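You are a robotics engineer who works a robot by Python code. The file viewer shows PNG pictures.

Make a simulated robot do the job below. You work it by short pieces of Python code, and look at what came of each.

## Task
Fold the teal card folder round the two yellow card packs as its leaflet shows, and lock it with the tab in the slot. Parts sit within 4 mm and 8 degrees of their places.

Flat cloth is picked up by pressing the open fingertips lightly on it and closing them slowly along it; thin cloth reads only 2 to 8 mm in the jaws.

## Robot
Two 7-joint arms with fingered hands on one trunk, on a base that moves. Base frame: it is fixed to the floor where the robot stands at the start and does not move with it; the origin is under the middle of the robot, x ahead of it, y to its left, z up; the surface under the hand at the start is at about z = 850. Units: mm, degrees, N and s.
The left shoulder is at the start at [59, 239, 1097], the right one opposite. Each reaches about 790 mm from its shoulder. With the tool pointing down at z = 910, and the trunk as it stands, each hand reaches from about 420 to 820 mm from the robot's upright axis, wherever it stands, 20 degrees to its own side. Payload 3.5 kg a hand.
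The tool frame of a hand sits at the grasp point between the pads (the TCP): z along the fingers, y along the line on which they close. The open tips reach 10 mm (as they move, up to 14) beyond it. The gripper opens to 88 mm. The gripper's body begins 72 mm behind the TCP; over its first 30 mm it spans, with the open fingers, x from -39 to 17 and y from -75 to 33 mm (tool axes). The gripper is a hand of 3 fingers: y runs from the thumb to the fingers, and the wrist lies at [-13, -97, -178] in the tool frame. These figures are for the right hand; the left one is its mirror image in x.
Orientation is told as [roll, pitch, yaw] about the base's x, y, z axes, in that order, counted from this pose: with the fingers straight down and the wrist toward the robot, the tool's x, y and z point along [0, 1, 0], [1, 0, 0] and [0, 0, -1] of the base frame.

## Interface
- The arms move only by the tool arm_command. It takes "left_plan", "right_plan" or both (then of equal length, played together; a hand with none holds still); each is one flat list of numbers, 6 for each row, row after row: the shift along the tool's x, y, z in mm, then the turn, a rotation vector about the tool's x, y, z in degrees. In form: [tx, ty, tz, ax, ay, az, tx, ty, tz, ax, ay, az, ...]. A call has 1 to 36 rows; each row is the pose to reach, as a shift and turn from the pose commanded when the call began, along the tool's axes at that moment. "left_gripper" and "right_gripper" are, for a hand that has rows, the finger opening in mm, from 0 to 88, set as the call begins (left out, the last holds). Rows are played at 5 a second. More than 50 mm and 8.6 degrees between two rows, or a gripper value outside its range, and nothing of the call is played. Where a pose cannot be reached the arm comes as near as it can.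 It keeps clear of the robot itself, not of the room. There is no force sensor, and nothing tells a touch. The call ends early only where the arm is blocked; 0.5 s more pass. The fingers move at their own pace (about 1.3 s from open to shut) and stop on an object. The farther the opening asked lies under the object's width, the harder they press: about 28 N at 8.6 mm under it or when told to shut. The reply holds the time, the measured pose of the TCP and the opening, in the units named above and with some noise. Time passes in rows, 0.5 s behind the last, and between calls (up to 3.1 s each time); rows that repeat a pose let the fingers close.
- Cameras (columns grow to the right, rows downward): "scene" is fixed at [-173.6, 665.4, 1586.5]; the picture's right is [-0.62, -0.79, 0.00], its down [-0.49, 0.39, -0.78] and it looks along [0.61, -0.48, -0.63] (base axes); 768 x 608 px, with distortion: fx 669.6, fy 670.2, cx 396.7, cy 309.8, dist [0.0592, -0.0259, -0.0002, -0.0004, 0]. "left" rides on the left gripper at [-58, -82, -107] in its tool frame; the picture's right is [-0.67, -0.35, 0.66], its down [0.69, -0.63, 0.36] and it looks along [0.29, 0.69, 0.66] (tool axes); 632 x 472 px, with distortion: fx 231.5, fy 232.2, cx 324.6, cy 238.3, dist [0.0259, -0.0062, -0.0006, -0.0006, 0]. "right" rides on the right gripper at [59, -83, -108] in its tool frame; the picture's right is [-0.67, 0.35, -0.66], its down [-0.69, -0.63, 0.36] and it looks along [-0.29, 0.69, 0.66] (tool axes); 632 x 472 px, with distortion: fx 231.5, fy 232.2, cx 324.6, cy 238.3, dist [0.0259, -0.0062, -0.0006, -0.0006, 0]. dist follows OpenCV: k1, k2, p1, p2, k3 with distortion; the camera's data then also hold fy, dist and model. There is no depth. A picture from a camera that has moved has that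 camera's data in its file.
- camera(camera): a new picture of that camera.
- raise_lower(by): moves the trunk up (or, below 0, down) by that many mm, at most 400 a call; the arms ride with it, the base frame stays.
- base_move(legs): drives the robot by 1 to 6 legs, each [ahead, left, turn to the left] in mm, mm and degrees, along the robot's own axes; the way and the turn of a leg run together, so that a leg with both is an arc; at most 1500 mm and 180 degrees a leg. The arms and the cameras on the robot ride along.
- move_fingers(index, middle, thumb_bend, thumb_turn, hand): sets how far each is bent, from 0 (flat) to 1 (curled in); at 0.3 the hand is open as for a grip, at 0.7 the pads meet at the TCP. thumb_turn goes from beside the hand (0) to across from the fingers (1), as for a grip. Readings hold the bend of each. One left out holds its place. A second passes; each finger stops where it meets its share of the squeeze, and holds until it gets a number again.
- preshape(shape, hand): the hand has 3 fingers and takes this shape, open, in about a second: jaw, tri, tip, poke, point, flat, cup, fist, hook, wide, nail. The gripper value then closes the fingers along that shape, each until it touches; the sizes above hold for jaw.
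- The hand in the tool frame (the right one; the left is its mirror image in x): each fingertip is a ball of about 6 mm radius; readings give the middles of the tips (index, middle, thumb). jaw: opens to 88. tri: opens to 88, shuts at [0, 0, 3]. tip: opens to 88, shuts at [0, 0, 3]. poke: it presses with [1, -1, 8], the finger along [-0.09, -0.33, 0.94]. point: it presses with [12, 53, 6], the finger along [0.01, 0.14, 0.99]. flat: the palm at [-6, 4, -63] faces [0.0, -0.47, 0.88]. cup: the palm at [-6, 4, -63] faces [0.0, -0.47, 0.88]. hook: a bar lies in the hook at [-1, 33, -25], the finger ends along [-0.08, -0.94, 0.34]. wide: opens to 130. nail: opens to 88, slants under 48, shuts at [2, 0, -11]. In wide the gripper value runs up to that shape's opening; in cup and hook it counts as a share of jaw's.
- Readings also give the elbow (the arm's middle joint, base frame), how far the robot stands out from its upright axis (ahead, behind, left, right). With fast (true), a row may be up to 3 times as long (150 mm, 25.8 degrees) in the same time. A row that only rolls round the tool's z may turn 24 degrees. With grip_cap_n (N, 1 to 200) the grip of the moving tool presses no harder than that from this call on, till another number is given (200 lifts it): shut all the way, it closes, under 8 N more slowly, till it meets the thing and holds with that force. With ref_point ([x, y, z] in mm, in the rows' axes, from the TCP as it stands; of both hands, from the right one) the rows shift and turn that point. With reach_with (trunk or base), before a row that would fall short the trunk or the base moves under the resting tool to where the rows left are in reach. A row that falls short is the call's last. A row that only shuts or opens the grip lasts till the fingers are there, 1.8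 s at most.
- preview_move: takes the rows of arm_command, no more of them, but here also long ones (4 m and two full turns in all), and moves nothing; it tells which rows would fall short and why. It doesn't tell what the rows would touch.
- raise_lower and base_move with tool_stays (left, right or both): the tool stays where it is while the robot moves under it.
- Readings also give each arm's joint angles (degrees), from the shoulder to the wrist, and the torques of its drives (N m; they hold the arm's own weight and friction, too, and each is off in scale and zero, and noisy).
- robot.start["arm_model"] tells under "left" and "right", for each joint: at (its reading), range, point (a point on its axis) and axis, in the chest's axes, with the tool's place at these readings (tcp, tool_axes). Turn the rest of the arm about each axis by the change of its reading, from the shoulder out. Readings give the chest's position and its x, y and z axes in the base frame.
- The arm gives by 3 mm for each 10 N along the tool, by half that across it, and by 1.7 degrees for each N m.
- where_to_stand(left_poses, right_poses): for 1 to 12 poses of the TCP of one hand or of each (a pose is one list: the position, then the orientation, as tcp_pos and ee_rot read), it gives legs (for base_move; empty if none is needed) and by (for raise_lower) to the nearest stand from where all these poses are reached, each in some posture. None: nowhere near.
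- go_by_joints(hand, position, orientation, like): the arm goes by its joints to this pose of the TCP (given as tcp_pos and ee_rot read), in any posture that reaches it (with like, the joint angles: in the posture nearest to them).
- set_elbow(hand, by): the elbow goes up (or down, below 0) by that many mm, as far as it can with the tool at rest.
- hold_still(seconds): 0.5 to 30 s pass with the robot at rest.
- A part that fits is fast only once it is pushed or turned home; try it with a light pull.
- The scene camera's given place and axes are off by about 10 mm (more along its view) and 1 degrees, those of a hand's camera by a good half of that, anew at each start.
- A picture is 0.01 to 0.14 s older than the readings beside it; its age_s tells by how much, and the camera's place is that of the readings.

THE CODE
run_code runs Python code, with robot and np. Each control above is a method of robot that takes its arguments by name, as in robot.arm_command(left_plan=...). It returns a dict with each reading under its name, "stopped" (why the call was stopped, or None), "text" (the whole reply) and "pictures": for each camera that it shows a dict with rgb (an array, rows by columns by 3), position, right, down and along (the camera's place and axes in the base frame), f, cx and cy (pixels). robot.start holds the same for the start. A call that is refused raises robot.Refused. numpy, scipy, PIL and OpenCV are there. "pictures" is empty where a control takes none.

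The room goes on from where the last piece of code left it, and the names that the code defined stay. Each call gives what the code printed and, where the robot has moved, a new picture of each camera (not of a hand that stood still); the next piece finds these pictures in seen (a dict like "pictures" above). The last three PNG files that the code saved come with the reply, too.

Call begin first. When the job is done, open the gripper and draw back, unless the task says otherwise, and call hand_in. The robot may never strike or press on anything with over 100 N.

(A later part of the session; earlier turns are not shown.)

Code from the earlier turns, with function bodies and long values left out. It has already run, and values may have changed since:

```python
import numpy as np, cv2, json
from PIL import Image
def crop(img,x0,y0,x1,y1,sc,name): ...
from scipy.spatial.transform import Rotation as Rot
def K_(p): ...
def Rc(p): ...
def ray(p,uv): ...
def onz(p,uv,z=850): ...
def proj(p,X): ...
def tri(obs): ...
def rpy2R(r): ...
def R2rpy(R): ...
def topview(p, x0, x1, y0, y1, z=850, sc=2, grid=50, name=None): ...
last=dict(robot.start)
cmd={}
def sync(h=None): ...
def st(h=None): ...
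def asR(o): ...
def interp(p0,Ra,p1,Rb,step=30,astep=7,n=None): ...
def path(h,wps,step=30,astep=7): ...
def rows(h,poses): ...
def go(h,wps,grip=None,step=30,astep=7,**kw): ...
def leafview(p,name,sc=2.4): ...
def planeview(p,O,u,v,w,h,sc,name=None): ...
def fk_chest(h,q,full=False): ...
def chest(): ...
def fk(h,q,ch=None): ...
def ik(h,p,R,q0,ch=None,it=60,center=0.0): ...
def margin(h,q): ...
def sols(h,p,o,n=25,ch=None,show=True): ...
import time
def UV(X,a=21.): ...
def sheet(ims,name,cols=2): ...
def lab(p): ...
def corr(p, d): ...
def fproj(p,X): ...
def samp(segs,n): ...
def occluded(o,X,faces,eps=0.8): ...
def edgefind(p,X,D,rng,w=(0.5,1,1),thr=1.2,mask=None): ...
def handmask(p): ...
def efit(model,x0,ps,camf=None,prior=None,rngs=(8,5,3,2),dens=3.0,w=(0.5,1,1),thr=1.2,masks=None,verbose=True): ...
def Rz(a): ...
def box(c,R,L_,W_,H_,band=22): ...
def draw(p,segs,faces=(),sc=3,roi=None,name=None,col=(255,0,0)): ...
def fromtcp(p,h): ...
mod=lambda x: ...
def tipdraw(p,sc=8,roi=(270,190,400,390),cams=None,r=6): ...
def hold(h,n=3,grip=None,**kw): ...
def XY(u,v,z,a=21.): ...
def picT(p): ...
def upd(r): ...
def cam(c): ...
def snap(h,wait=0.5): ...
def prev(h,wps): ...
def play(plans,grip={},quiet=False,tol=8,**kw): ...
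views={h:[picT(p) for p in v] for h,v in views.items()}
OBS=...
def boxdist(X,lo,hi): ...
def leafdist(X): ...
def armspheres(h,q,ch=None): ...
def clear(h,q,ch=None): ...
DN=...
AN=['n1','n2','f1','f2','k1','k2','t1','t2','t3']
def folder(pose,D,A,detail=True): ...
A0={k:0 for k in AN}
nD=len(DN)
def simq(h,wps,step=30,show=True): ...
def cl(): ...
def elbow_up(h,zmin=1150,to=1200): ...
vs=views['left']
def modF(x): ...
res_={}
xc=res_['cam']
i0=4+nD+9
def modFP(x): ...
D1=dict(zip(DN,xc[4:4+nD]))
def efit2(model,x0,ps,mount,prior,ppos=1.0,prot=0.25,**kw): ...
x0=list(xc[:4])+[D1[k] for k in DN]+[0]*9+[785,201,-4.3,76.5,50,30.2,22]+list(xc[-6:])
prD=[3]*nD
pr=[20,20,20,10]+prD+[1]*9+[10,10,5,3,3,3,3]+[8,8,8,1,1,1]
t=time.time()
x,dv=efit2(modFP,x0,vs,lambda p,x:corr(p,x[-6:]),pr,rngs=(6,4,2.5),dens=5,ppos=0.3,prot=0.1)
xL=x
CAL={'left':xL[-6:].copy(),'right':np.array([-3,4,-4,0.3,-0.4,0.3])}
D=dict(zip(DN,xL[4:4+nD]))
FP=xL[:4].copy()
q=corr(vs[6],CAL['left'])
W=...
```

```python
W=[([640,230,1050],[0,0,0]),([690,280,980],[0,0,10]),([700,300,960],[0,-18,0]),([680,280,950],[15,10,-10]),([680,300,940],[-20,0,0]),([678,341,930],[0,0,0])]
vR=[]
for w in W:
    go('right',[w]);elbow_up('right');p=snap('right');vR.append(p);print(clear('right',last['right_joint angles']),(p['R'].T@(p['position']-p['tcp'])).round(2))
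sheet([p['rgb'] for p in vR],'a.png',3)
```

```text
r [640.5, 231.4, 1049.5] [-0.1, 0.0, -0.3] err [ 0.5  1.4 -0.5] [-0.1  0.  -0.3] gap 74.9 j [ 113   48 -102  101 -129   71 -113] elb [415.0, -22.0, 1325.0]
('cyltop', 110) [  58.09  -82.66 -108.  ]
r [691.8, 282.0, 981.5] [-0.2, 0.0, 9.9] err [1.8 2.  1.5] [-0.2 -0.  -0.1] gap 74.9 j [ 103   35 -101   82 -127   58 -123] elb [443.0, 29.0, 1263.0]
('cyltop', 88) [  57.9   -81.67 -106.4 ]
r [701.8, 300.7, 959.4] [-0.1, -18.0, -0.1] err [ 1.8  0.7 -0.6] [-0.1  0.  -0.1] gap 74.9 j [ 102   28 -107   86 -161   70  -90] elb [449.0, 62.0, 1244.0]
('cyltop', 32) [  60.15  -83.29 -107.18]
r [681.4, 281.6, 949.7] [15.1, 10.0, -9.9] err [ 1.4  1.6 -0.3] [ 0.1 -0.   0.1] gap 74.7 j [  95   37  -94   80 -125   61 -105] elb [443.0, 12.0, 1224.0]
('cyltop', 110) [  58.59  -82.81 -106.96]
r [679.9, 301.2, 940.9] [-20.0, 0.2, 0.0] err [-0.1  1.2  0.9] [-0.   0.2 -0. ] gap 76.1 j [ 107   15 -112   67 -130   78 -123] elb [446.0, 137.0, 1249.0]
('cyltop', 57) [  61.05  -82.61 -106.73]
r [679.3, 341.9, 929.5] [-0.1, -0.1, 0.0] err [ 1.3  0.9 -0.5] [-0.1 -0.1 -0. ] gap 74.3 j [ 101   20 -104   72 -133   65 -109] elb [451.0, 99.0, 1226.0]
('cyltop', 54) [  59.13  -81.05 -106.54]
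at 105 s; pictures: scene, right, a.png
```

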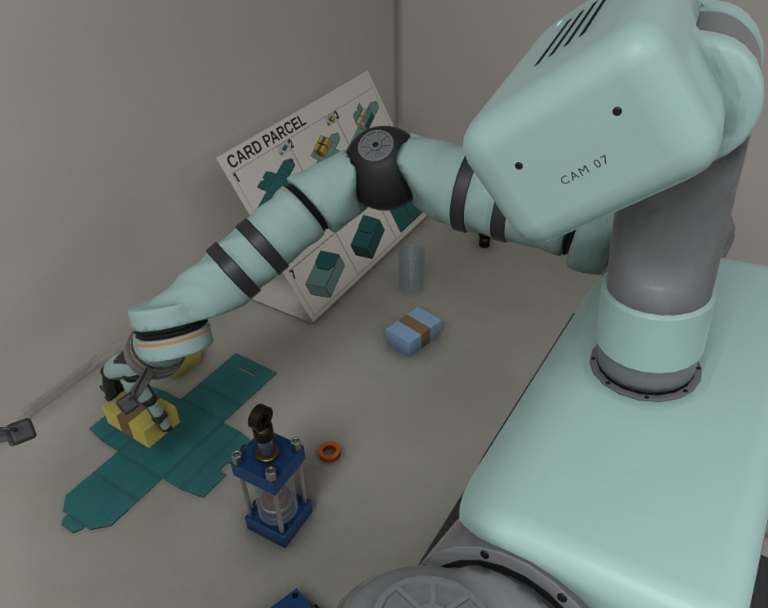

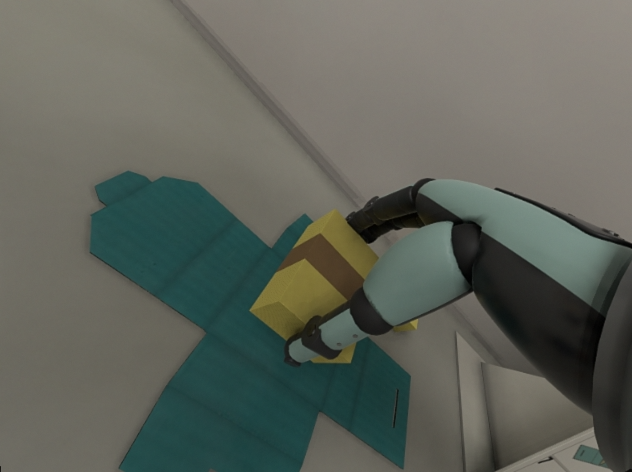

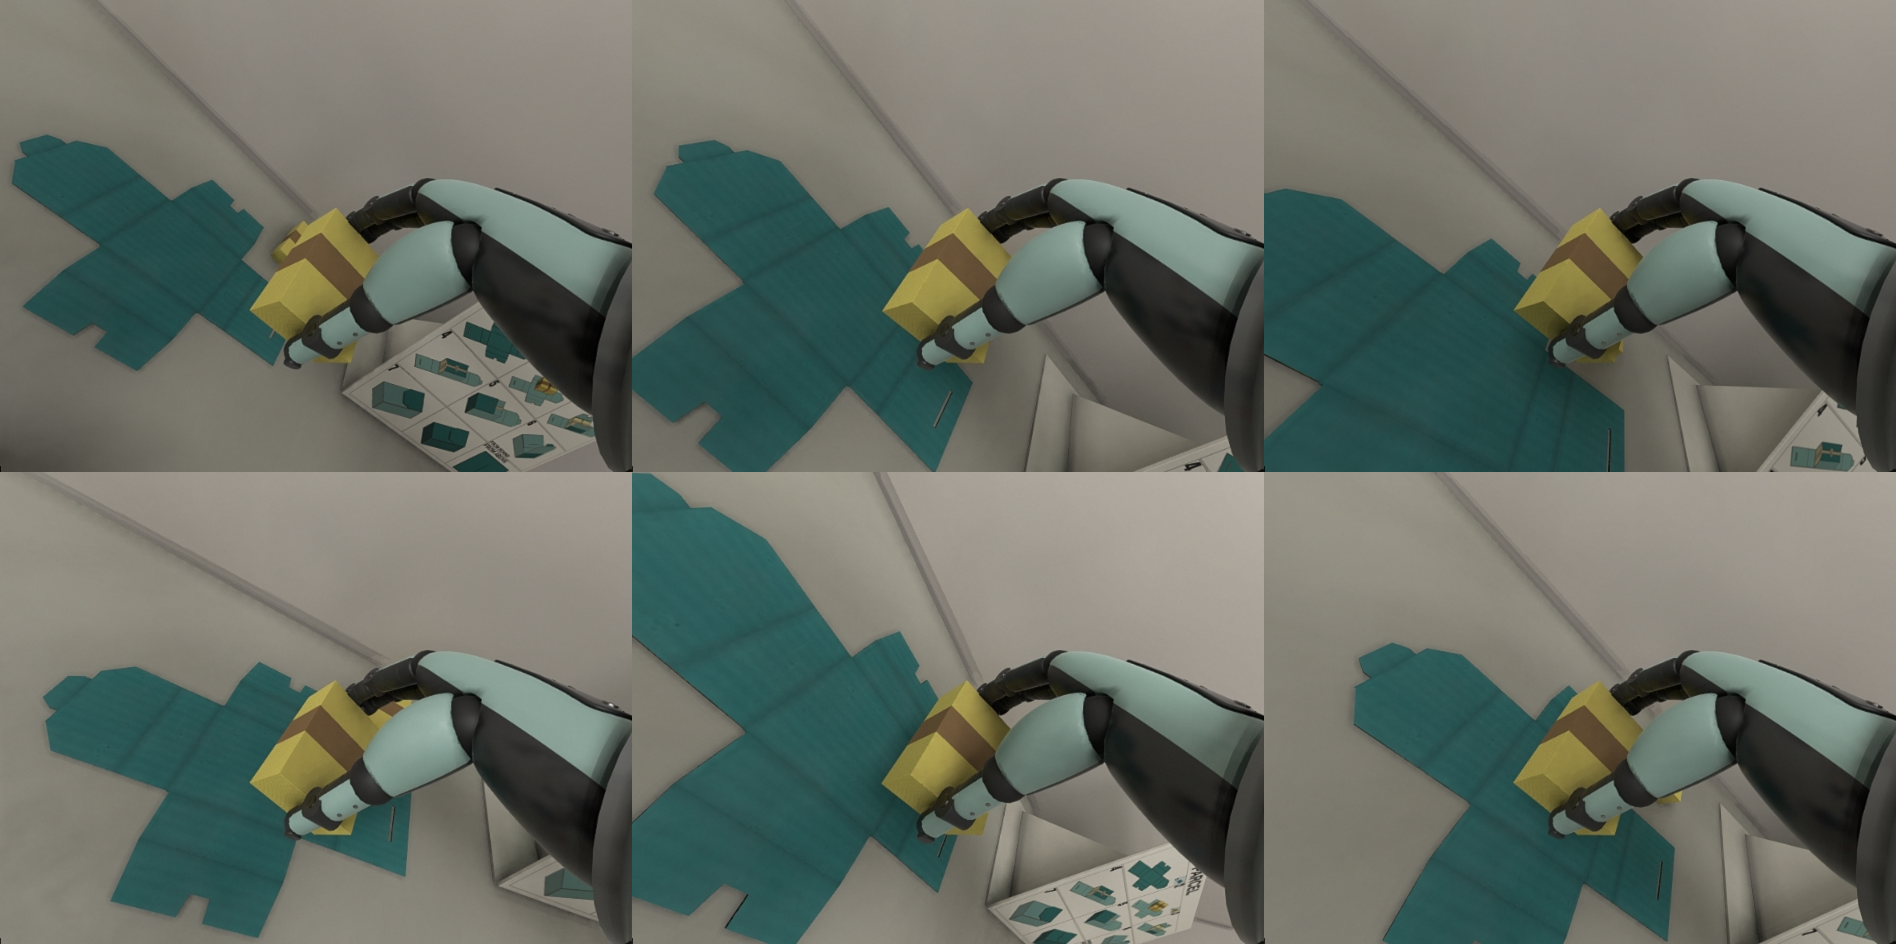

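```python
def packmask(p):
    m=handmask(p).astype(np.uint8);cv2.fillPoly(m,[np.array([(337,203),(243,311),(300,360),(358,368),(390,260)])],1);return m>0
modR=lambda x:folder(x[:4],D,A0,False)[:2]
x,dv=efit2(modR,list(FP)+[0,0,0,0,0,0],vR,lambda p,x:corr(p,x[-6:]),[10,10,10,3,8,8,8,1,1,1],rngs=(14,10,6,4,2.5),dens=5,ppos=0.3,prot=0.1,masks=[packmask(p) for p in vR])
print(x.round(2));print(dv.round(2));CAL['right']=x[-6:].copy();FPR=x[:4].copy()
def C(p): lab(p); return corr(p,CAL[p['hand']])
p=vR[-1];q=corr(C(p),dv[-1])
def Rxyz(a): return Rot.from_euler('xyz',a,degrees=True).as_matrix()
PL,PW,PH=76.4,50.7,29.7
modP=lambda x:box(x[:3],Rxyz(x[3:6]),PL,PW,PH,21.5)
m=np.zeros((472,632),np.uint8);cv2.fillPoly(m,[np.array([(632,215),(420,215),(380,250),(350,298),(305,322),(280,345),(280,372),(300,372),(365,343),(480,300),(632,472)])],1)
xp=efit(modP,[677,341,942,0,0,0],[q],prior=[10,10,10,5,5,5],rngs=(12,8,5,3,2),masks=[m>0]);print(xp.round(2),p['tcp'])
draw(q,*modP(xp),sc=5,roi=(230,190,410,380),name='a.png');
Image.fromarray(tipdraw(views['right'][2],6,cams=[C(views['right'][2])])).save('b.png')
p=views['left'][4];Image.fromarray(tipdraw(p,6,roi=(280,190,410,390),cams=[C(p)])).save('c.png')
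```

```text
n [174, 168, 90, 160, 132, 145] med|r| 0.088 inl 0.98
[677.62 311.02 850.45  -0.38  -5.92   3.89   1.6   -0.49   0.02   0.49]
[[-0.06 -1.73 -0.05 -0.06 -0.01 -0.11]
 [ 0.02 -0.13 -1.21 -0.    0.02 -0.  ]
 [-0.17  0.08 -0.   -0.04 -0.02  0.06]
 [ 0.06 -0.02  0.17  0.06  0.01  0.01]
 [ 0.45  0.31  0.84  0.02  0.08 -0.07]
 [-0.01 -0.03 -0.71  0.01 -0.07  0.06]]
n [109] med|r| 0.156 inl 0.97
[678.4  340.92 938.1    1.06  -0.73  -0.99] [679.2 341.7 929.4]
at 105 s; pictures: a.png, b.png, c.png
```

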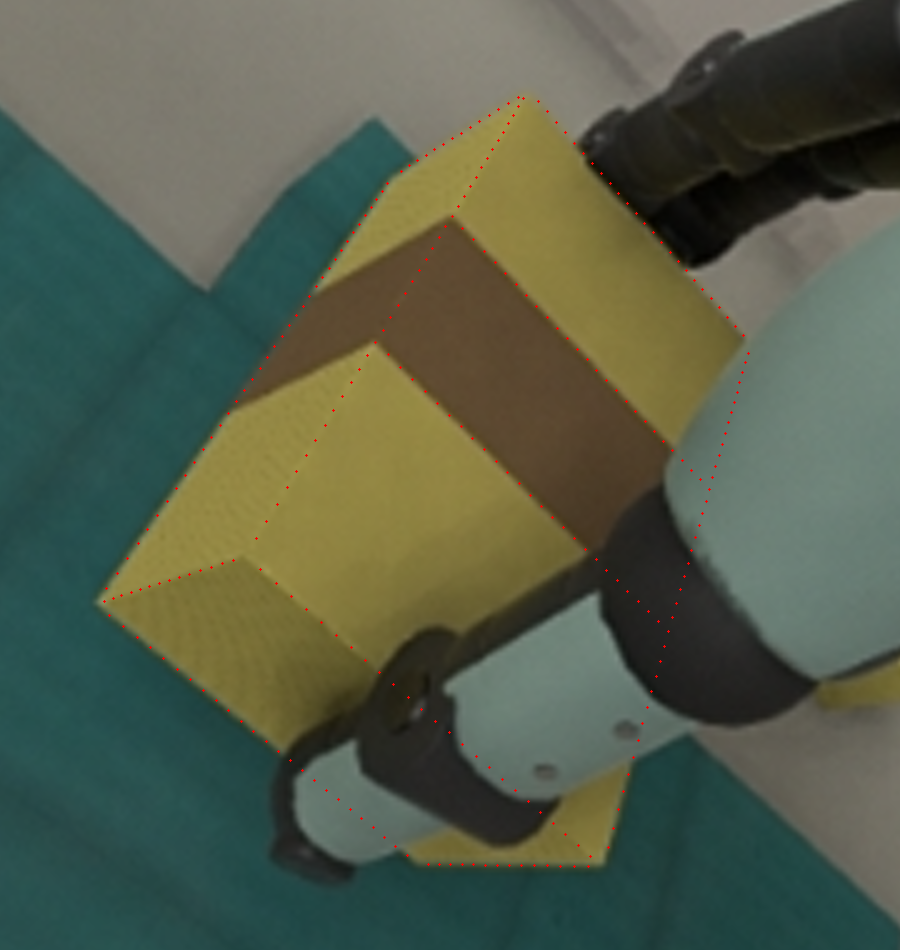

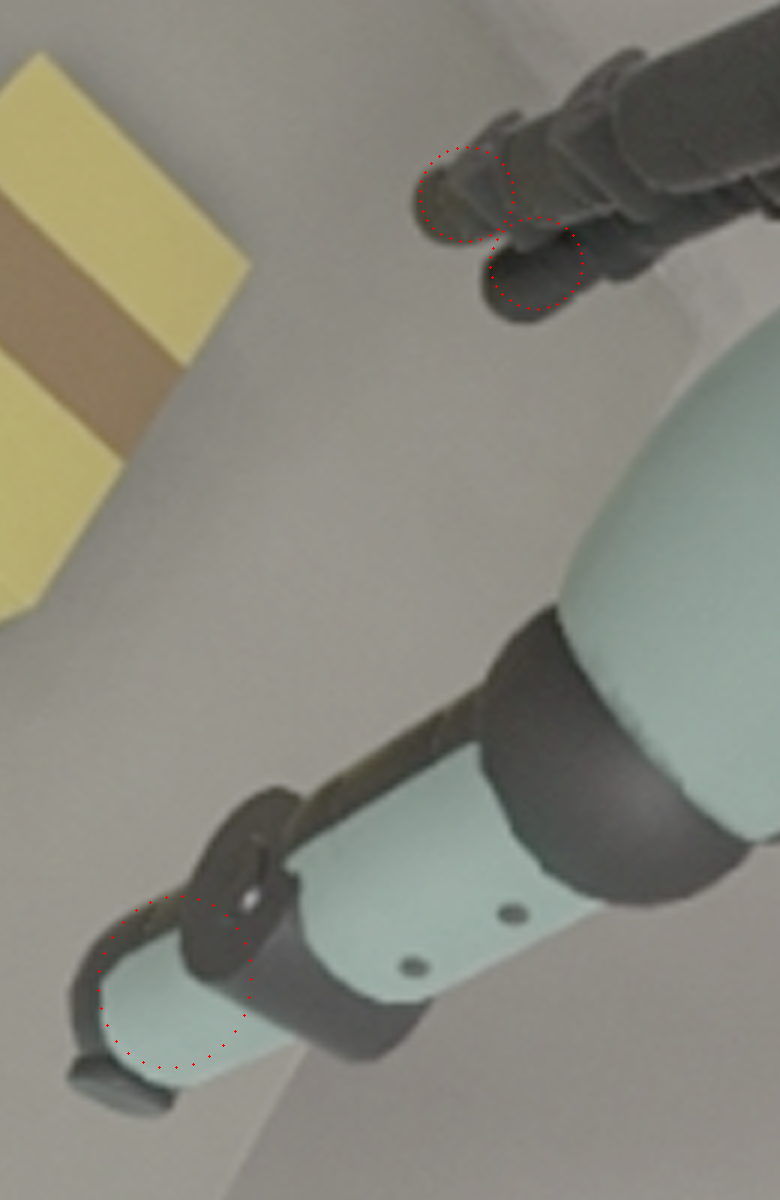

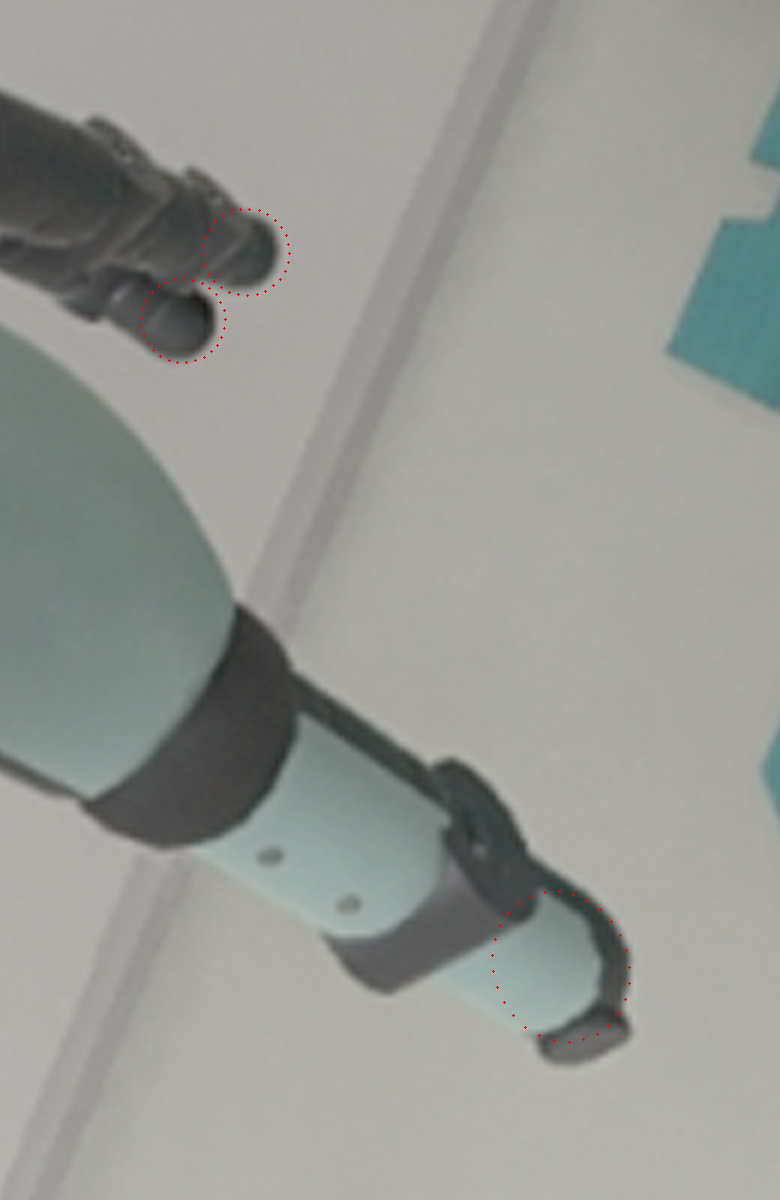

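```python
def rel(h,d,dr=None):
    p,R=cmd[h];return (p+np.array(d,float),R if dr is None else Rxyz(dr)@R)
go('right',[rel('right',[-0.6,-0.9,-50],[-0.7,0.5,0.6])],step=15)
p=snap('right');q=C(p)
xf=efit(modR,FPR,[q],prior=[3,3,1,1],rngs=(8,5,3,2),masks=[packmask(p)]);print(xf.round(2))
xp=efit(modP,xp+[-.6,-.9,-50,-.7,.5,.6],[q],prior=[10,10,10,5,5,5],rngs=(8,5,3,2),masks=[m>0]);print(xp.round(2),p['tcp'])
def loc(X,f): return Rz(-f[3])@(np.array(X[:3])-f[:3])
print('pack in folder',loc(xp,xf).round(2),xp[5]-xf[3])
pl=snap('left')
```

```text
r [678.5, 341.1, 879.0] [-0.9, 0.4, 0.4] err [ 1.1  1.  -1. ] [-0.2 -0.1 -0.2] gap 73.1 j [  96   16 -106   67 -136   62 -107] elb [451.0, 110.0, 1194.0]
n [240] med|r| 0.154 inl 0.97
[678.1  309.08 851.37  -0.33]
n [110] med|r| 0.153 inl 0.98
[676.99 338.67 889.    -0.3    0.62  -0.07] [678.5 341.  879.2]
pack in folder [-1.28 29.59 37.63] 0.2595570616427414
at 107 s; pictures: scene, right
```

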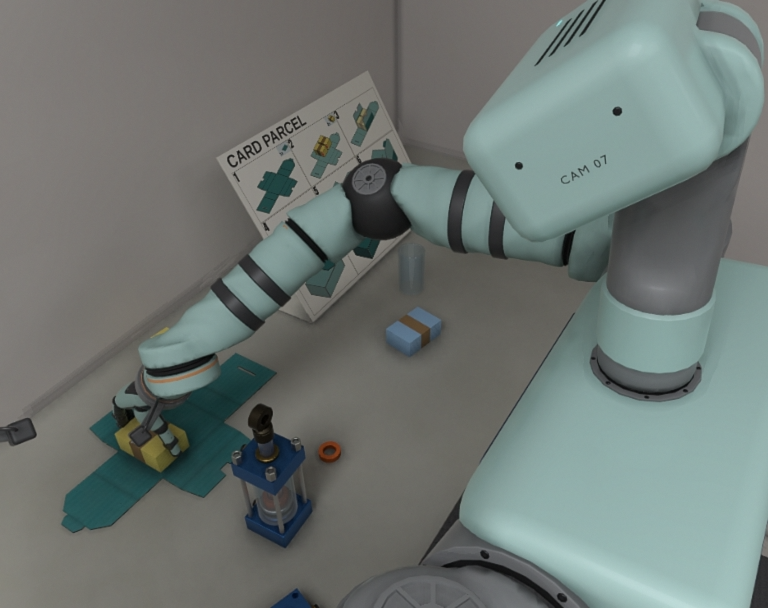

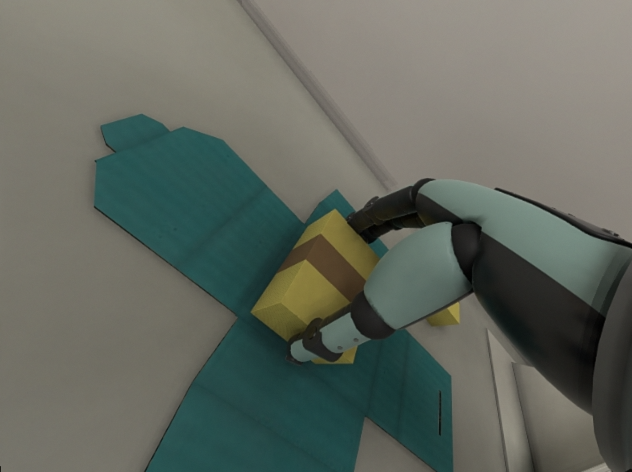

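```python
go('right',[rel('right',[1.0,-0.6,-3]),rel('right',[1.0,-0.6,-8.6])],step=3)
p=snap('right');q=C(p)
xf=efit(modR,xf,[q],prior=[3,3,1,1],rngs=(5,3,2),masks=[packmask(p)])
xp=efit(modP,xp+[1,-.6,-8,0,0,0],[q],prior=[10,10,10,5,5,5],rngs=(8,5,3,2),masks=[m>0]);print('pack in folder',loc(xp,xf).round(2),xp[3:].round(1))
hold('right',6,grip=100)
go('right',[rel('right',[0,0,50])],step=12)
p=snap('right');q=C(p)
def modFP1(x):
    s1,f1,_=folder(x[:4],D,A0,False);segs,faces=list(s1),list(f1)
    for b in np.reshape(x[4:],(-1,3)):
        s2,f2=box(np.array(x[:3])+Rz(x[3])@[b[0],b[1],PH],Rz(x[3]+b[2]),PL,PW,PH,21.5);segs+=s2;faces+=f2
    return segs,faces
x=efit(modFP1,list(xf)+[0,29,0],[q],prior=[3,3,2,1,3,3,3],rngs=(6,4,3,2));print(x.round(2))
```

```text
r [679.9, 340.2, 873.0] [-0.8, 0.4, 0.4] err [1.5 0.7 1.6] [-0.1 -0.1 -0.2] gap 73.0 j [  95   16 -106   66 -136   61 -107] elb [448.0, 113.0, 1190.0]
n [236] med|r| 0.151 inl 0.97
n [119] med|r| 0.081 inl 0.98
pack in folder [ 0.21 29.11 30.48] [-0.4  0.6 -0.1]
r [680.3, 340.3, 872.4] [-0.8, 0.4, 0.4] err [1.9 0.8 1. ] [-0.1 -0.1 -0.2] gap 101.5 j [  95   16 -106   66 -136   61 -107] elb [448.0, 113.0, 1190.0]
r [679.0, 340.8, 920.7] [-0.8, 0.4, 0.4] err [ 0.6  1.3 -0.7] [-0.1 -0.1 -0.2] gap 101.5 j [ 101   20 -104   71 -132   64 -109] elb [450.0, 103.0, 1228.0]
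n [431] med|r| 0.101 inl 0.98
[678.23 310.87 851.75  -0.48   0.2   28.38   0.1 ]
at 112 s; pictures: scene, right
```

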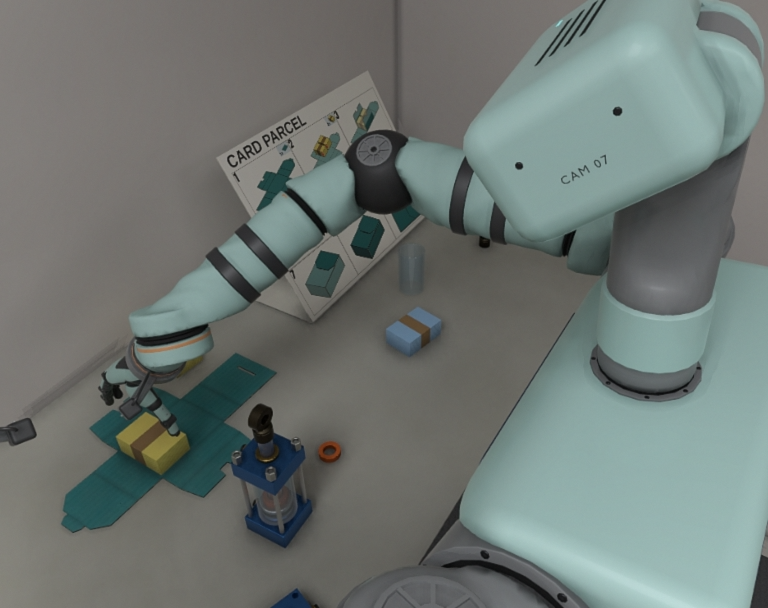

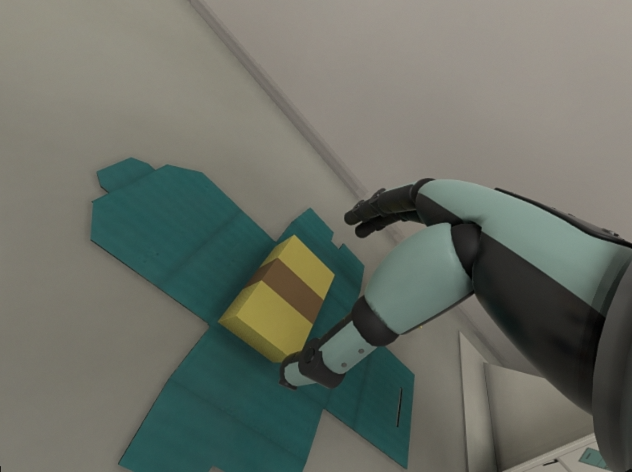

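```python
OBS.pop('pack1');sync('right')
W=[([720,280,935],[0,0,0]),([792,198.5,915],[0,0,-4.2])]
simq('right',W+[([792,198.5,868],None)]);prev('right',W+[([792,198.5,868],None)])
go('right',W);elbow_up('right',1100,1150)
p=snap('right');q=C(p)
xp=efit(modP,[792.6,199.3,879,0,0,-4.2],[q],prior=[5,5,2,1,1,3],rngs=(8,5,3,2));print(xp.round(2),p['tcp'])
print('wall base',onz(q,[(260,30),(330,120),(380,180)],849).round())
```

```text
sim right [  86.   18.  -99.   32. -115.   47. -141.] clear ('cyltop', 65) margin 30 err 0.1
['every row is in reach']
r [794.0, 197.9, 914.0] [0.1, 0.2, -4.1] err [ 2.  -0.6 -1. ] [0.1 0.2 0.1] gap 101.5 j [  92   26 -100   45 -117   52 -137] elb [451.0, 62.0, 1183.0]
n [143] med|r| 0.089 inl 0.96
[792.61 198.5  878.35  -0.42  -0.08  -4.01] [793.7 197.9 914. ]
wall base [[1090.  394.  849.]
 [1075.  252.  849.]
 [1071.  128.  849.]]
at 116 s; pictures: scene, right
```

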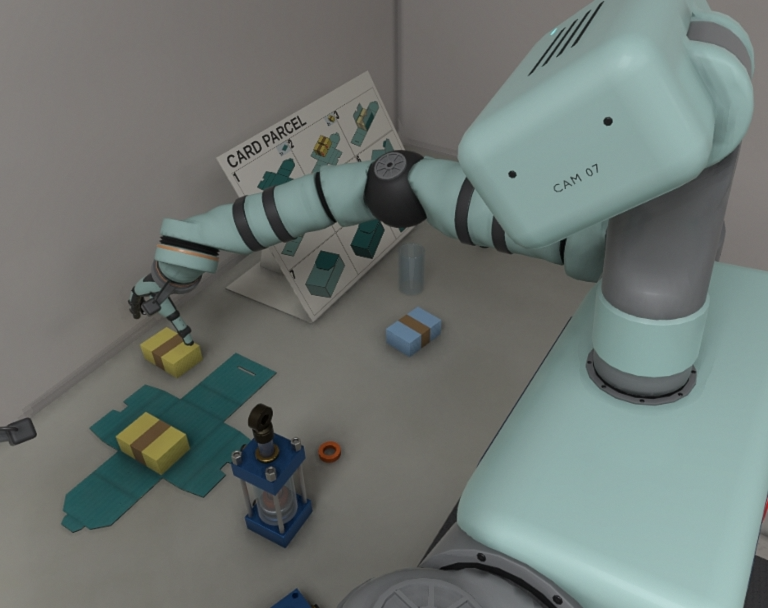

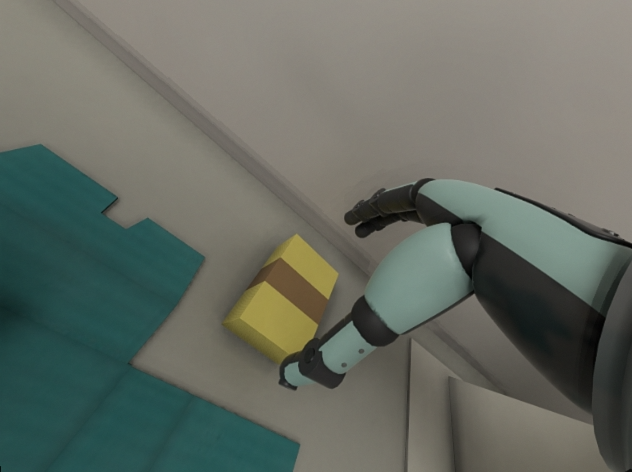

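```python
go('right',[([791.5,199,868.5],None)],step=10)
hold('right',8,grip=60,grip_cap_n=12);print(last['right_fingertips'])
go('right',[([791.5,199,905],None,10),([700,262,905],[0,0,-0.4],20),([678,280,900],None,15),([678,281,880],None,8)])
p=snap('right');q=C(p)
x=efit(modFP1,[678,310,851,-.4,0.2,28.4,0.1],[q],prior=[3,3,1,1,.3,.3,.3],rngs=(8,5,3,2),masks=[packmask(p)]);xf=x[:4];print(x.round(2))
xp=efit(modP,list(p['tcp']+[-1,-1,10])+[0,0,0],[q],prior=[10,10,10,5,5,5],rngs=(10,8,5,3,2),masks=[m>0]);print('pack in folder',loc(xp,xf).round(2),xp[3:].round(1))
s1,f1=modFP1(x);s2,f2=modP(xp)
_=draw(q,s1+s2,f1+f2,sc=3,roi=(0,50,480,472),name='a.png')
```

```text
r [792.1, 198.9, 870.1] [0.1, 0.2, -4.2] err [ 0.6 -0.1  1.6] [ 0.1  0.2 -0. ] gap 101.5 j [  87   21 -100   38 -117   48 -136] elb [451.0, 77.0, 1154.0]
r [792.0, 199.1, 870.8] [0.1, 0.3, -4.1] err [0.5 0.1 2.3] [0.1 0.3 0.1] gap 76.6 j [  87   21 -100   38 -117   48 -137] elb [451.0, 77.0, 1154.0]
[[4.9, 40.7, 4.4], [-9.3, 41.7, 4.6], [0.1, -45.1, 2.9]]
r [678.1, 279.4, 879.8] [-0.2, 0.0, -0.4] err [ 0.1 -1.6 -0.2] [-0.2  0.  -0. ] gap 76.9 j [  97   28 -107   79 -139   60 -102] elb [453.0, 55.0, 1211.0]
n [380] med|r| 0.249 inl 0.98
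[678.97 311.62 850.62  -0.56   0.03  28.65   0.25]
n [113] med|r| 0.408 inl 0.76
pack in folder [ -1.2  -30.3   39.13] [ 6.  -1.2  0.7]
at 124 s; pictures: scene, right, a.png
```

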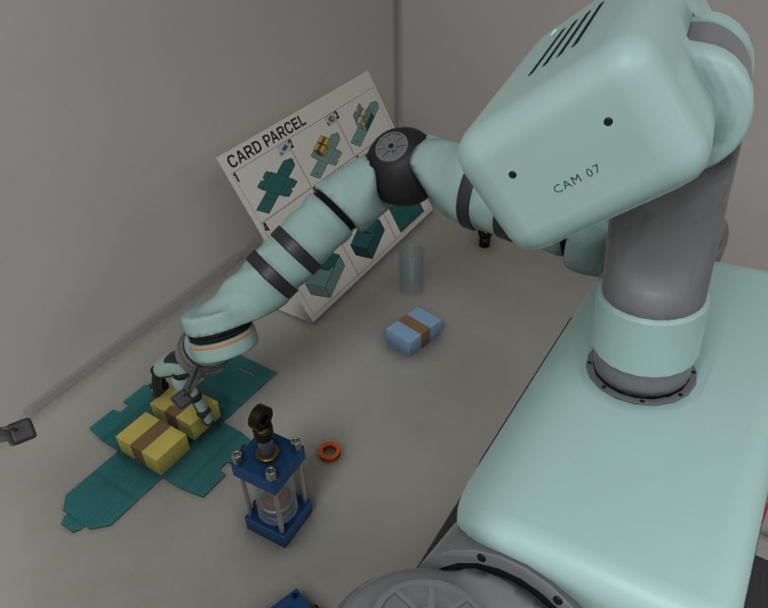

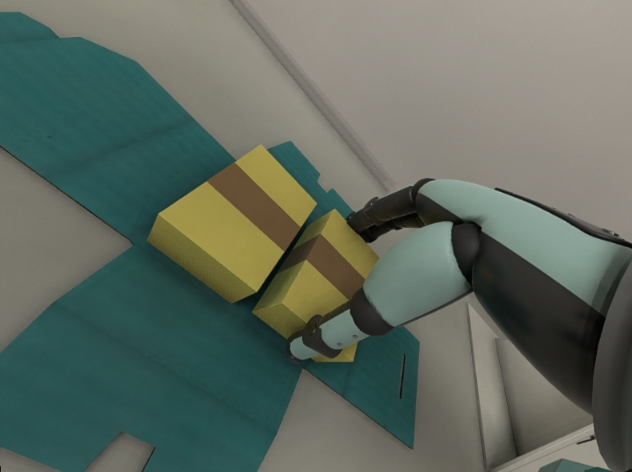

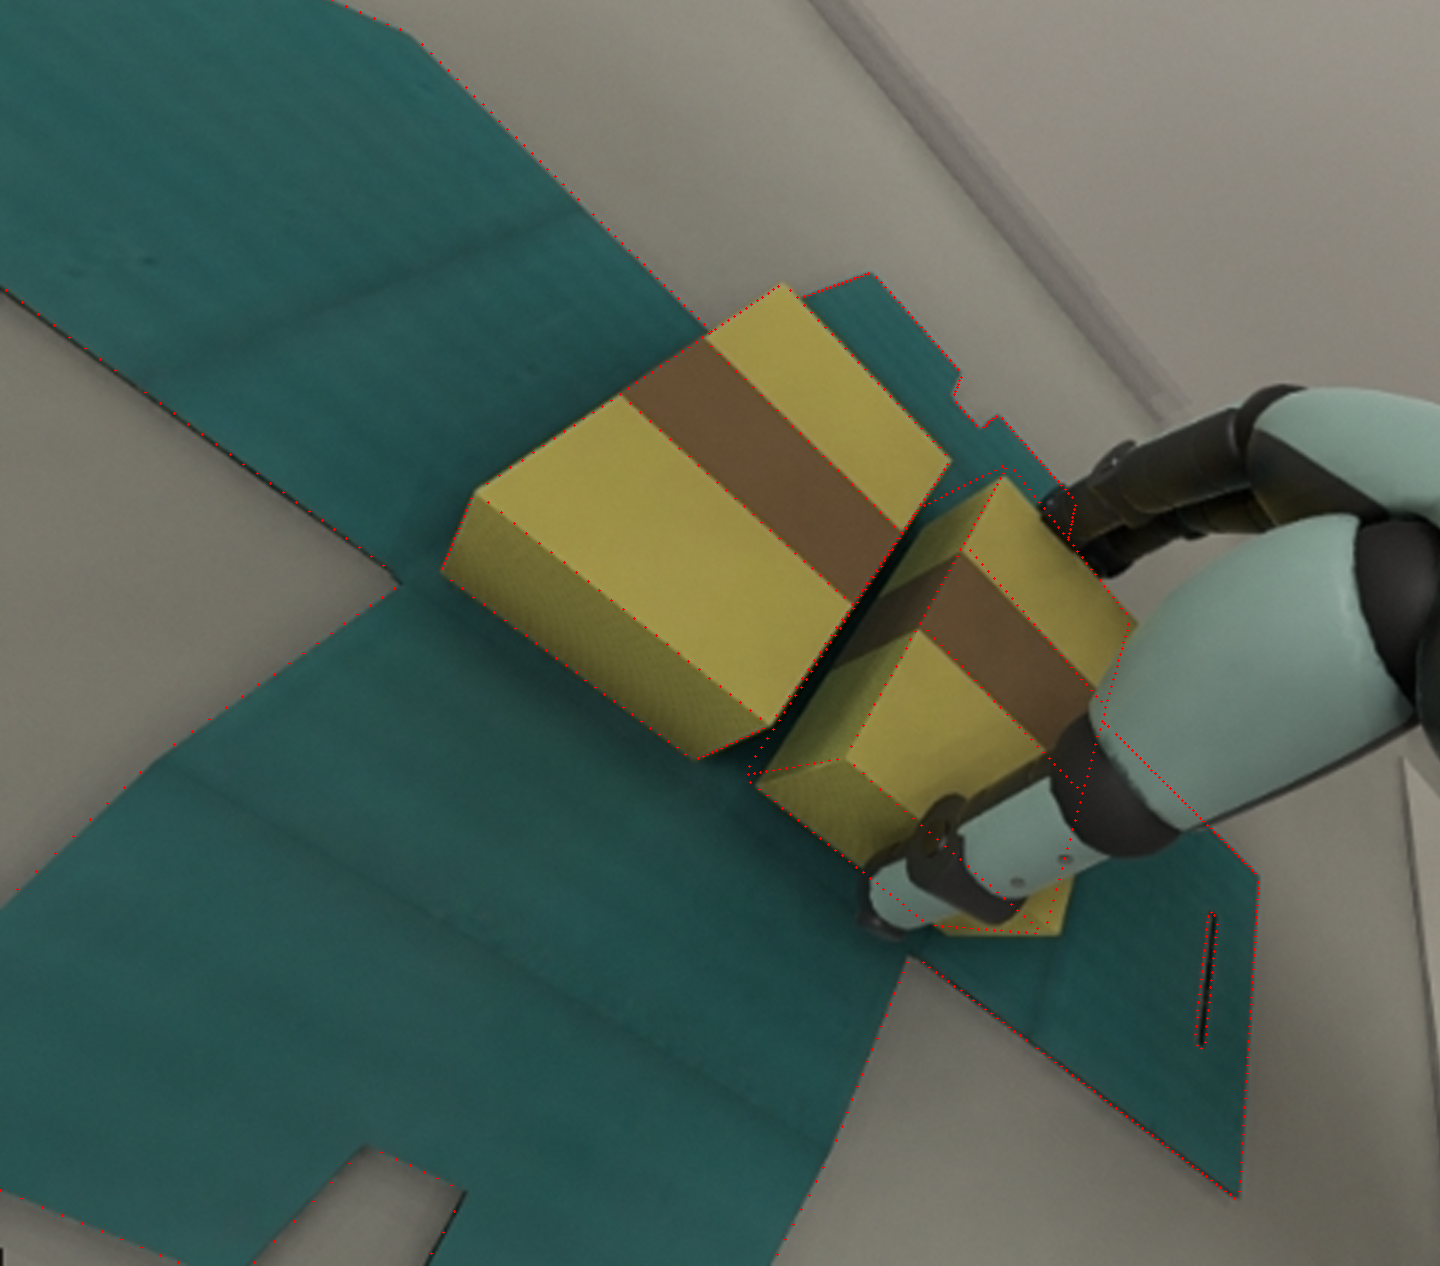

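```python
xp=efit(modP,[677.7,279.2,888.8,0,0,-.4],[q],prior=[10,10,10,2,2,2],rngs=(4,3,2),masks=[m>0]);print('pack in folder',loc(xp,xf).round(2),xp[3:].round(1))
s2,f2=modP(xp)
_=draw(q,s2,f2,sc=5,roi=(230,190,410,380),name='a.png')
```

```text
n [126] med|r| 0.148 inl 0.94
pack in folder [ -0.41 -31.82  38.33] [ 0.7 -0.1 -0.3]
at 124 s; pictures: a.png
```

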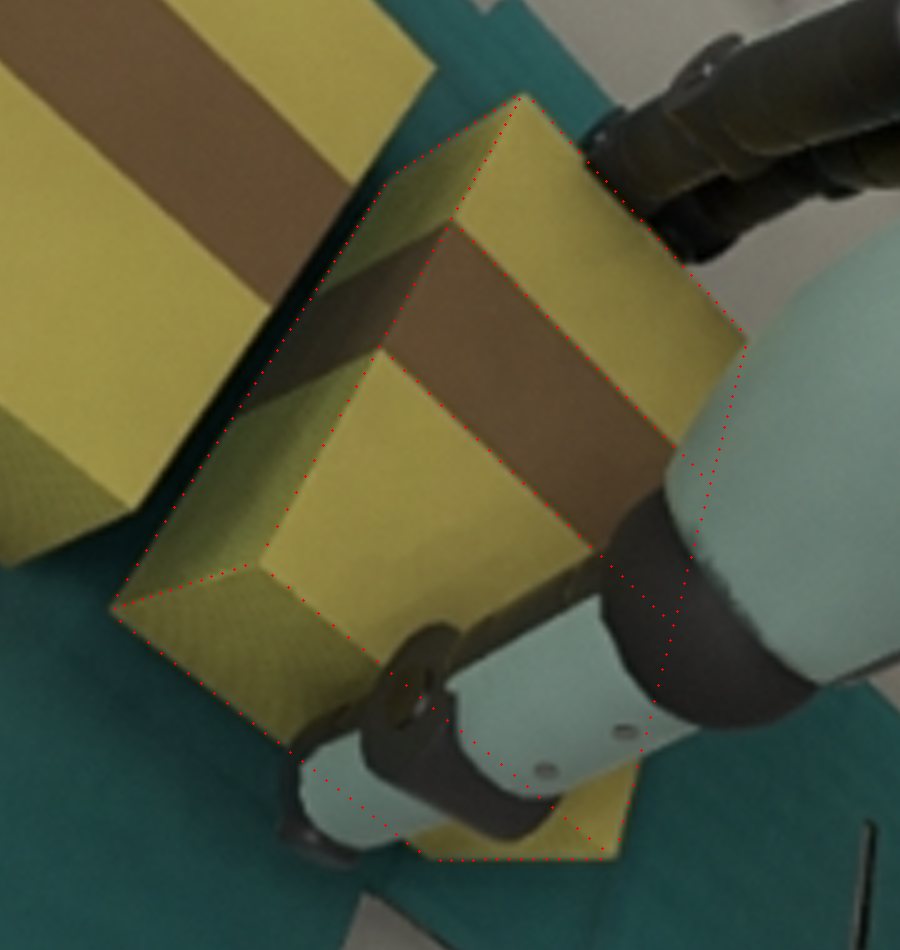

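```python
go('right',[rel('right',[0.2,2.7,-3],[-.5,0,-.2]),rel('right',[0.2,2.7,-9.8],[-.5,0,-.2])],step=3)
p=snap('right');q=C(p)
x=efit(modFP1,x,[q],prior=[3,3,1,1,.3,.3,.3],rngs=(5,3,2),masks=[packmask(p)]);xf=x[:4]
xp=efit(modP,xp+[0.2,2.7,-8.6,0,0,0],[q],prior=[10,10,10,2,2,2],rngs=(4,3,2),masks=[m>0]);print('pack in folder',loc(xp,xf).round(2),xp[3:].round(1))
hold('right',6,grip=100)
go('right',[rel('right',[0,0,55])],step=12)
p=snap('right');q=C(p);pl=snap('left')
x=efit(modFP1,list(xf)+[0,28.6,0,0,-29,0],[q],prior=[3,3,2,1,3,3,3,3,3,3],rngs=(6,4,3,2));print(x.round(2))
xs=x.copy()
_=draw(q,*modFP1(x),sc=3,roi=(0,50,480,472),name='a.png')
```

```text
r [677.6, 282.6, 872.3] [-0.5, 0.0, -0.4] err [-0.6 -1.1  2.1] [0.  0.  0.2] gap 75.5 j [  96   26 -108   78 -140   60 -102] elb [454.0, 61.0, 1205.0]
n [366] med|r| 0.212 inl 0.97
n [107] med|r| 0.141 inl 0.93
pack in folder [ -0.88 -29.44  30.24] [-0.2 -0.  -0.4]
r [678.7, 283.8, 871.4] [-0.5, 0.0, -0.4] err [0.5 0.1 1.2] [0.  0.  0.2] gap 97.1 j [  96   26 -108   77 -140   60 -102] elb [453.0, 62.0, 1205.0]
r [677.5, 283.7, 926.4] [-0.5, -0.1, -0.4] err [-0.7  0.   1.2] [-0.  -0.1  0.2] gap 97.1 j [ 102   30 -106   82 -135   62 -105] elb [449.0, 50.0, 1243.0]
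n [589] med|r| 0.193 inl 0.96
[678.21 311.49 850.97  -0.37   0.14  28.54   0.12  -2.41 -29.66   0.3 ]
at 131 s; pictures: scene, right, a.png
```

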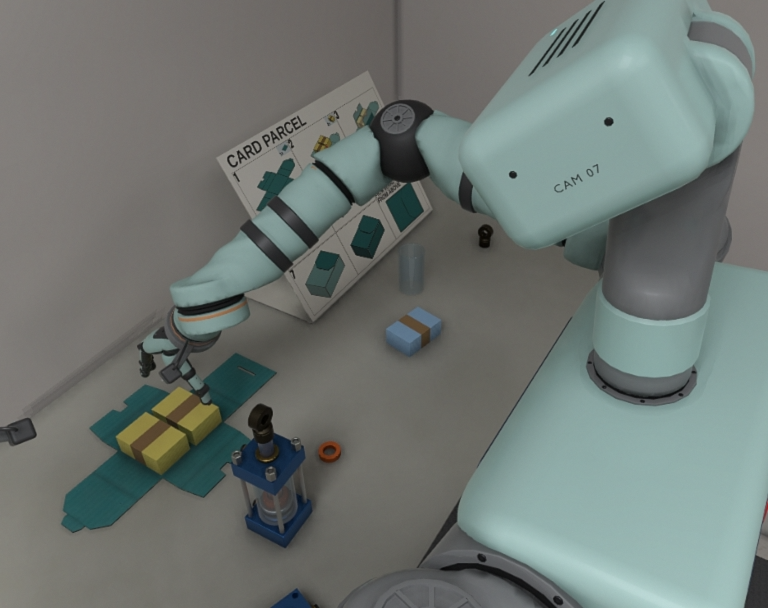

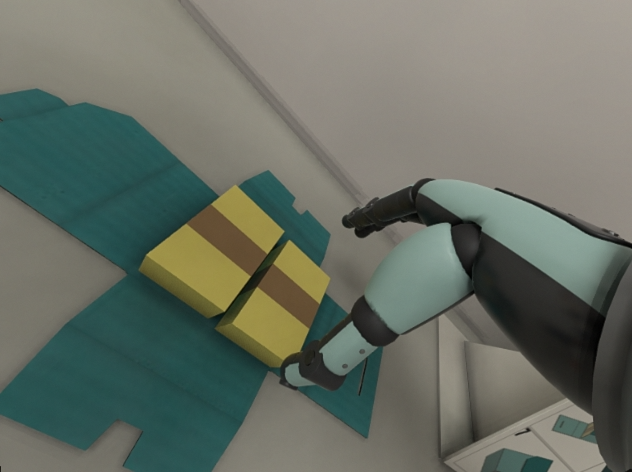

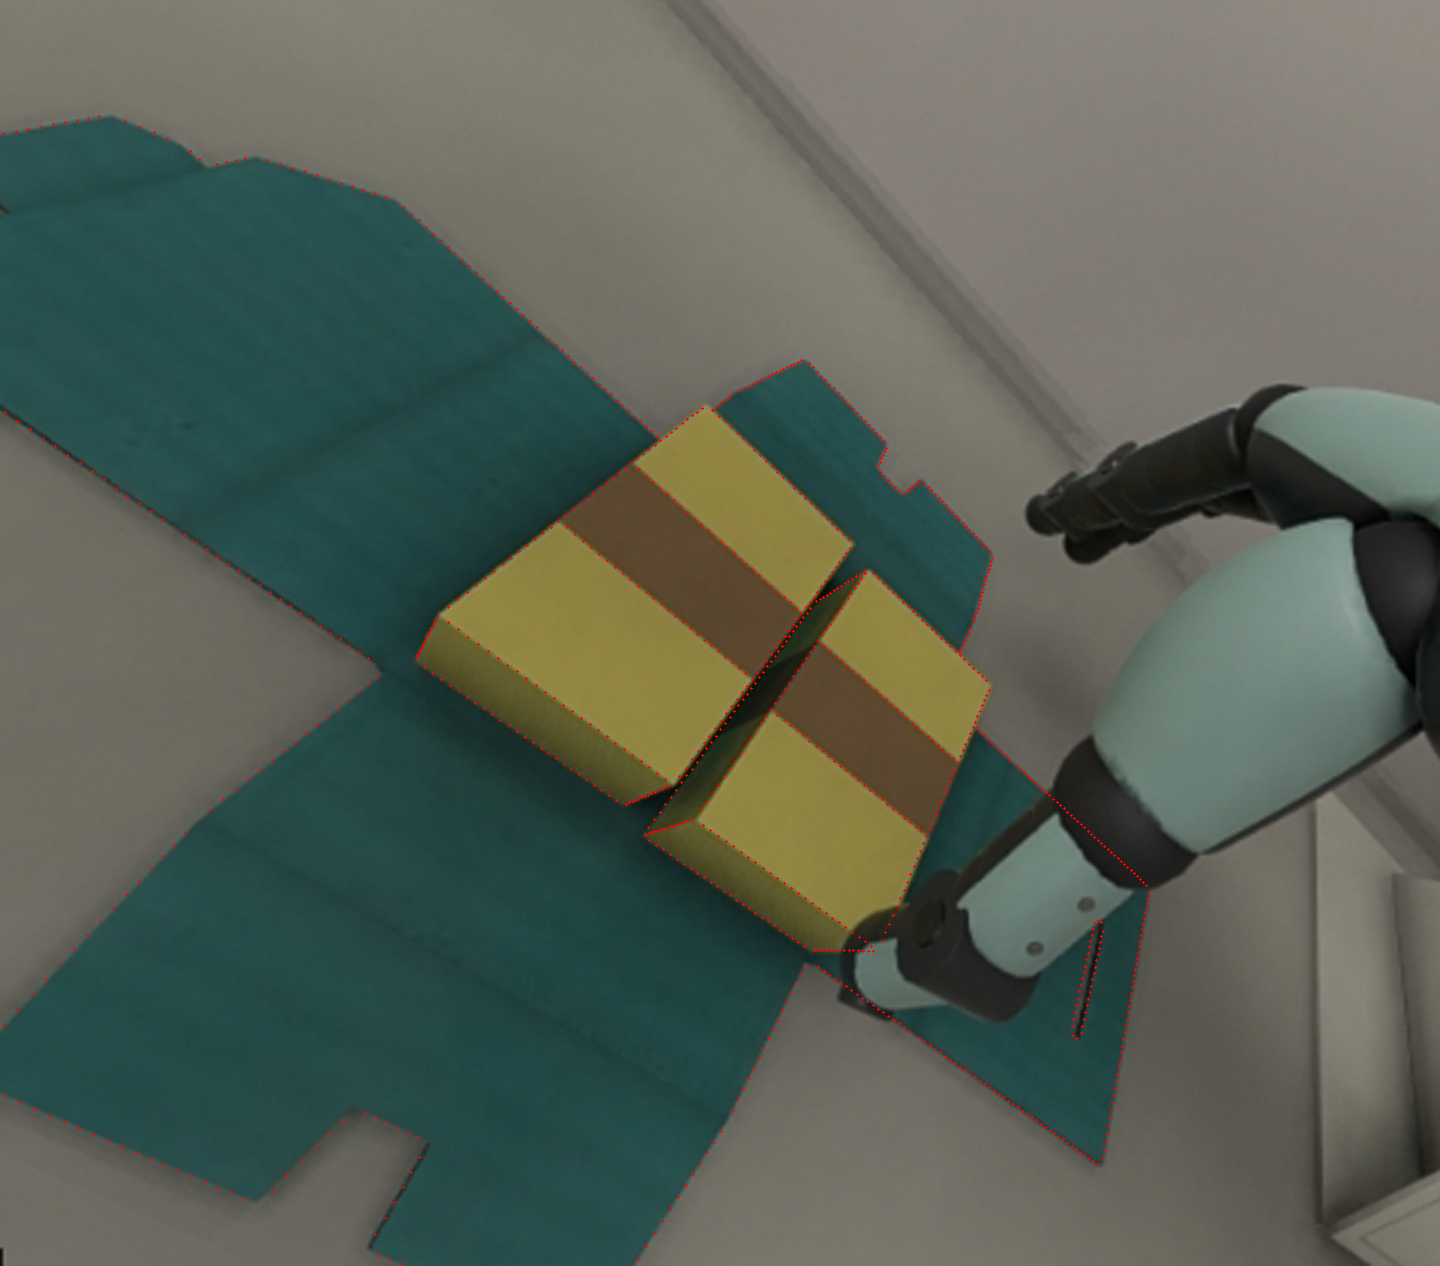

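```python
print(last['right_fingertips'])
go('right',[rel('right',[0,-1,-53])],step=12)
p=snap('right');print(last['right_fingertips'])
def fitS(p,x,pr=(3,3,2,1,.5,.5,.5,3,3,3),**kw):
    x=efit(modFP1,x,[C(p)],prior=list(pr),rngs=kw.get('rngs',(4,3,2)),verbose=False);return x
xs=fitS(p,xs);print(xs.round(2))
for k in range(8):
    go('right',[rel('right',[2.0 if k>1 else 3.5,0,0])],step=2,quiet=True);p=snap('right');xs=fitS(p,xs);print(p['tcp'],xs.round(2))
    if xs[7]>-1.3: break
```

```text
[[5.3, 52.9, 1.3], [-9.6, 56.4, 1.0], [0.0, -55.9, -1.6]]
r [678.2, 281.9, 872.9] [-0.5, 0.1, -0.5] err [ 0.  -0.8  0.7] [0.  0.1 0.1] gap 97.1 j [  95   27 -107   77 -141   60 -102] elb [450.0, 56.0, 1202.0]
[[5.0, 53.6, 0.1], [-9.6, 56.4, 1.0], [0.0, -55.9, -1.6]]
[677.45 310.27 851.09  -0.59   0.03  28.62   0.23  -2.4  -29.67   0.41]
[682.7 282.4 873.1] [676.7  311.68 851.03  -0.47   0.27  28.5    0.16  -2.31 -29.74   0.28]
[684.9 283.8 872.9] [677.46 311.95 850.54  -0.49   0.27  28.22   0.16  -2.25 -30.01   0.29]
[687.2 284.  872.9] [677.83 309.92 850.18  -0.35   0.37  28.59   0.09  -0.74 -29.59   0.16]
at 137 s; pictures: scene, right
```

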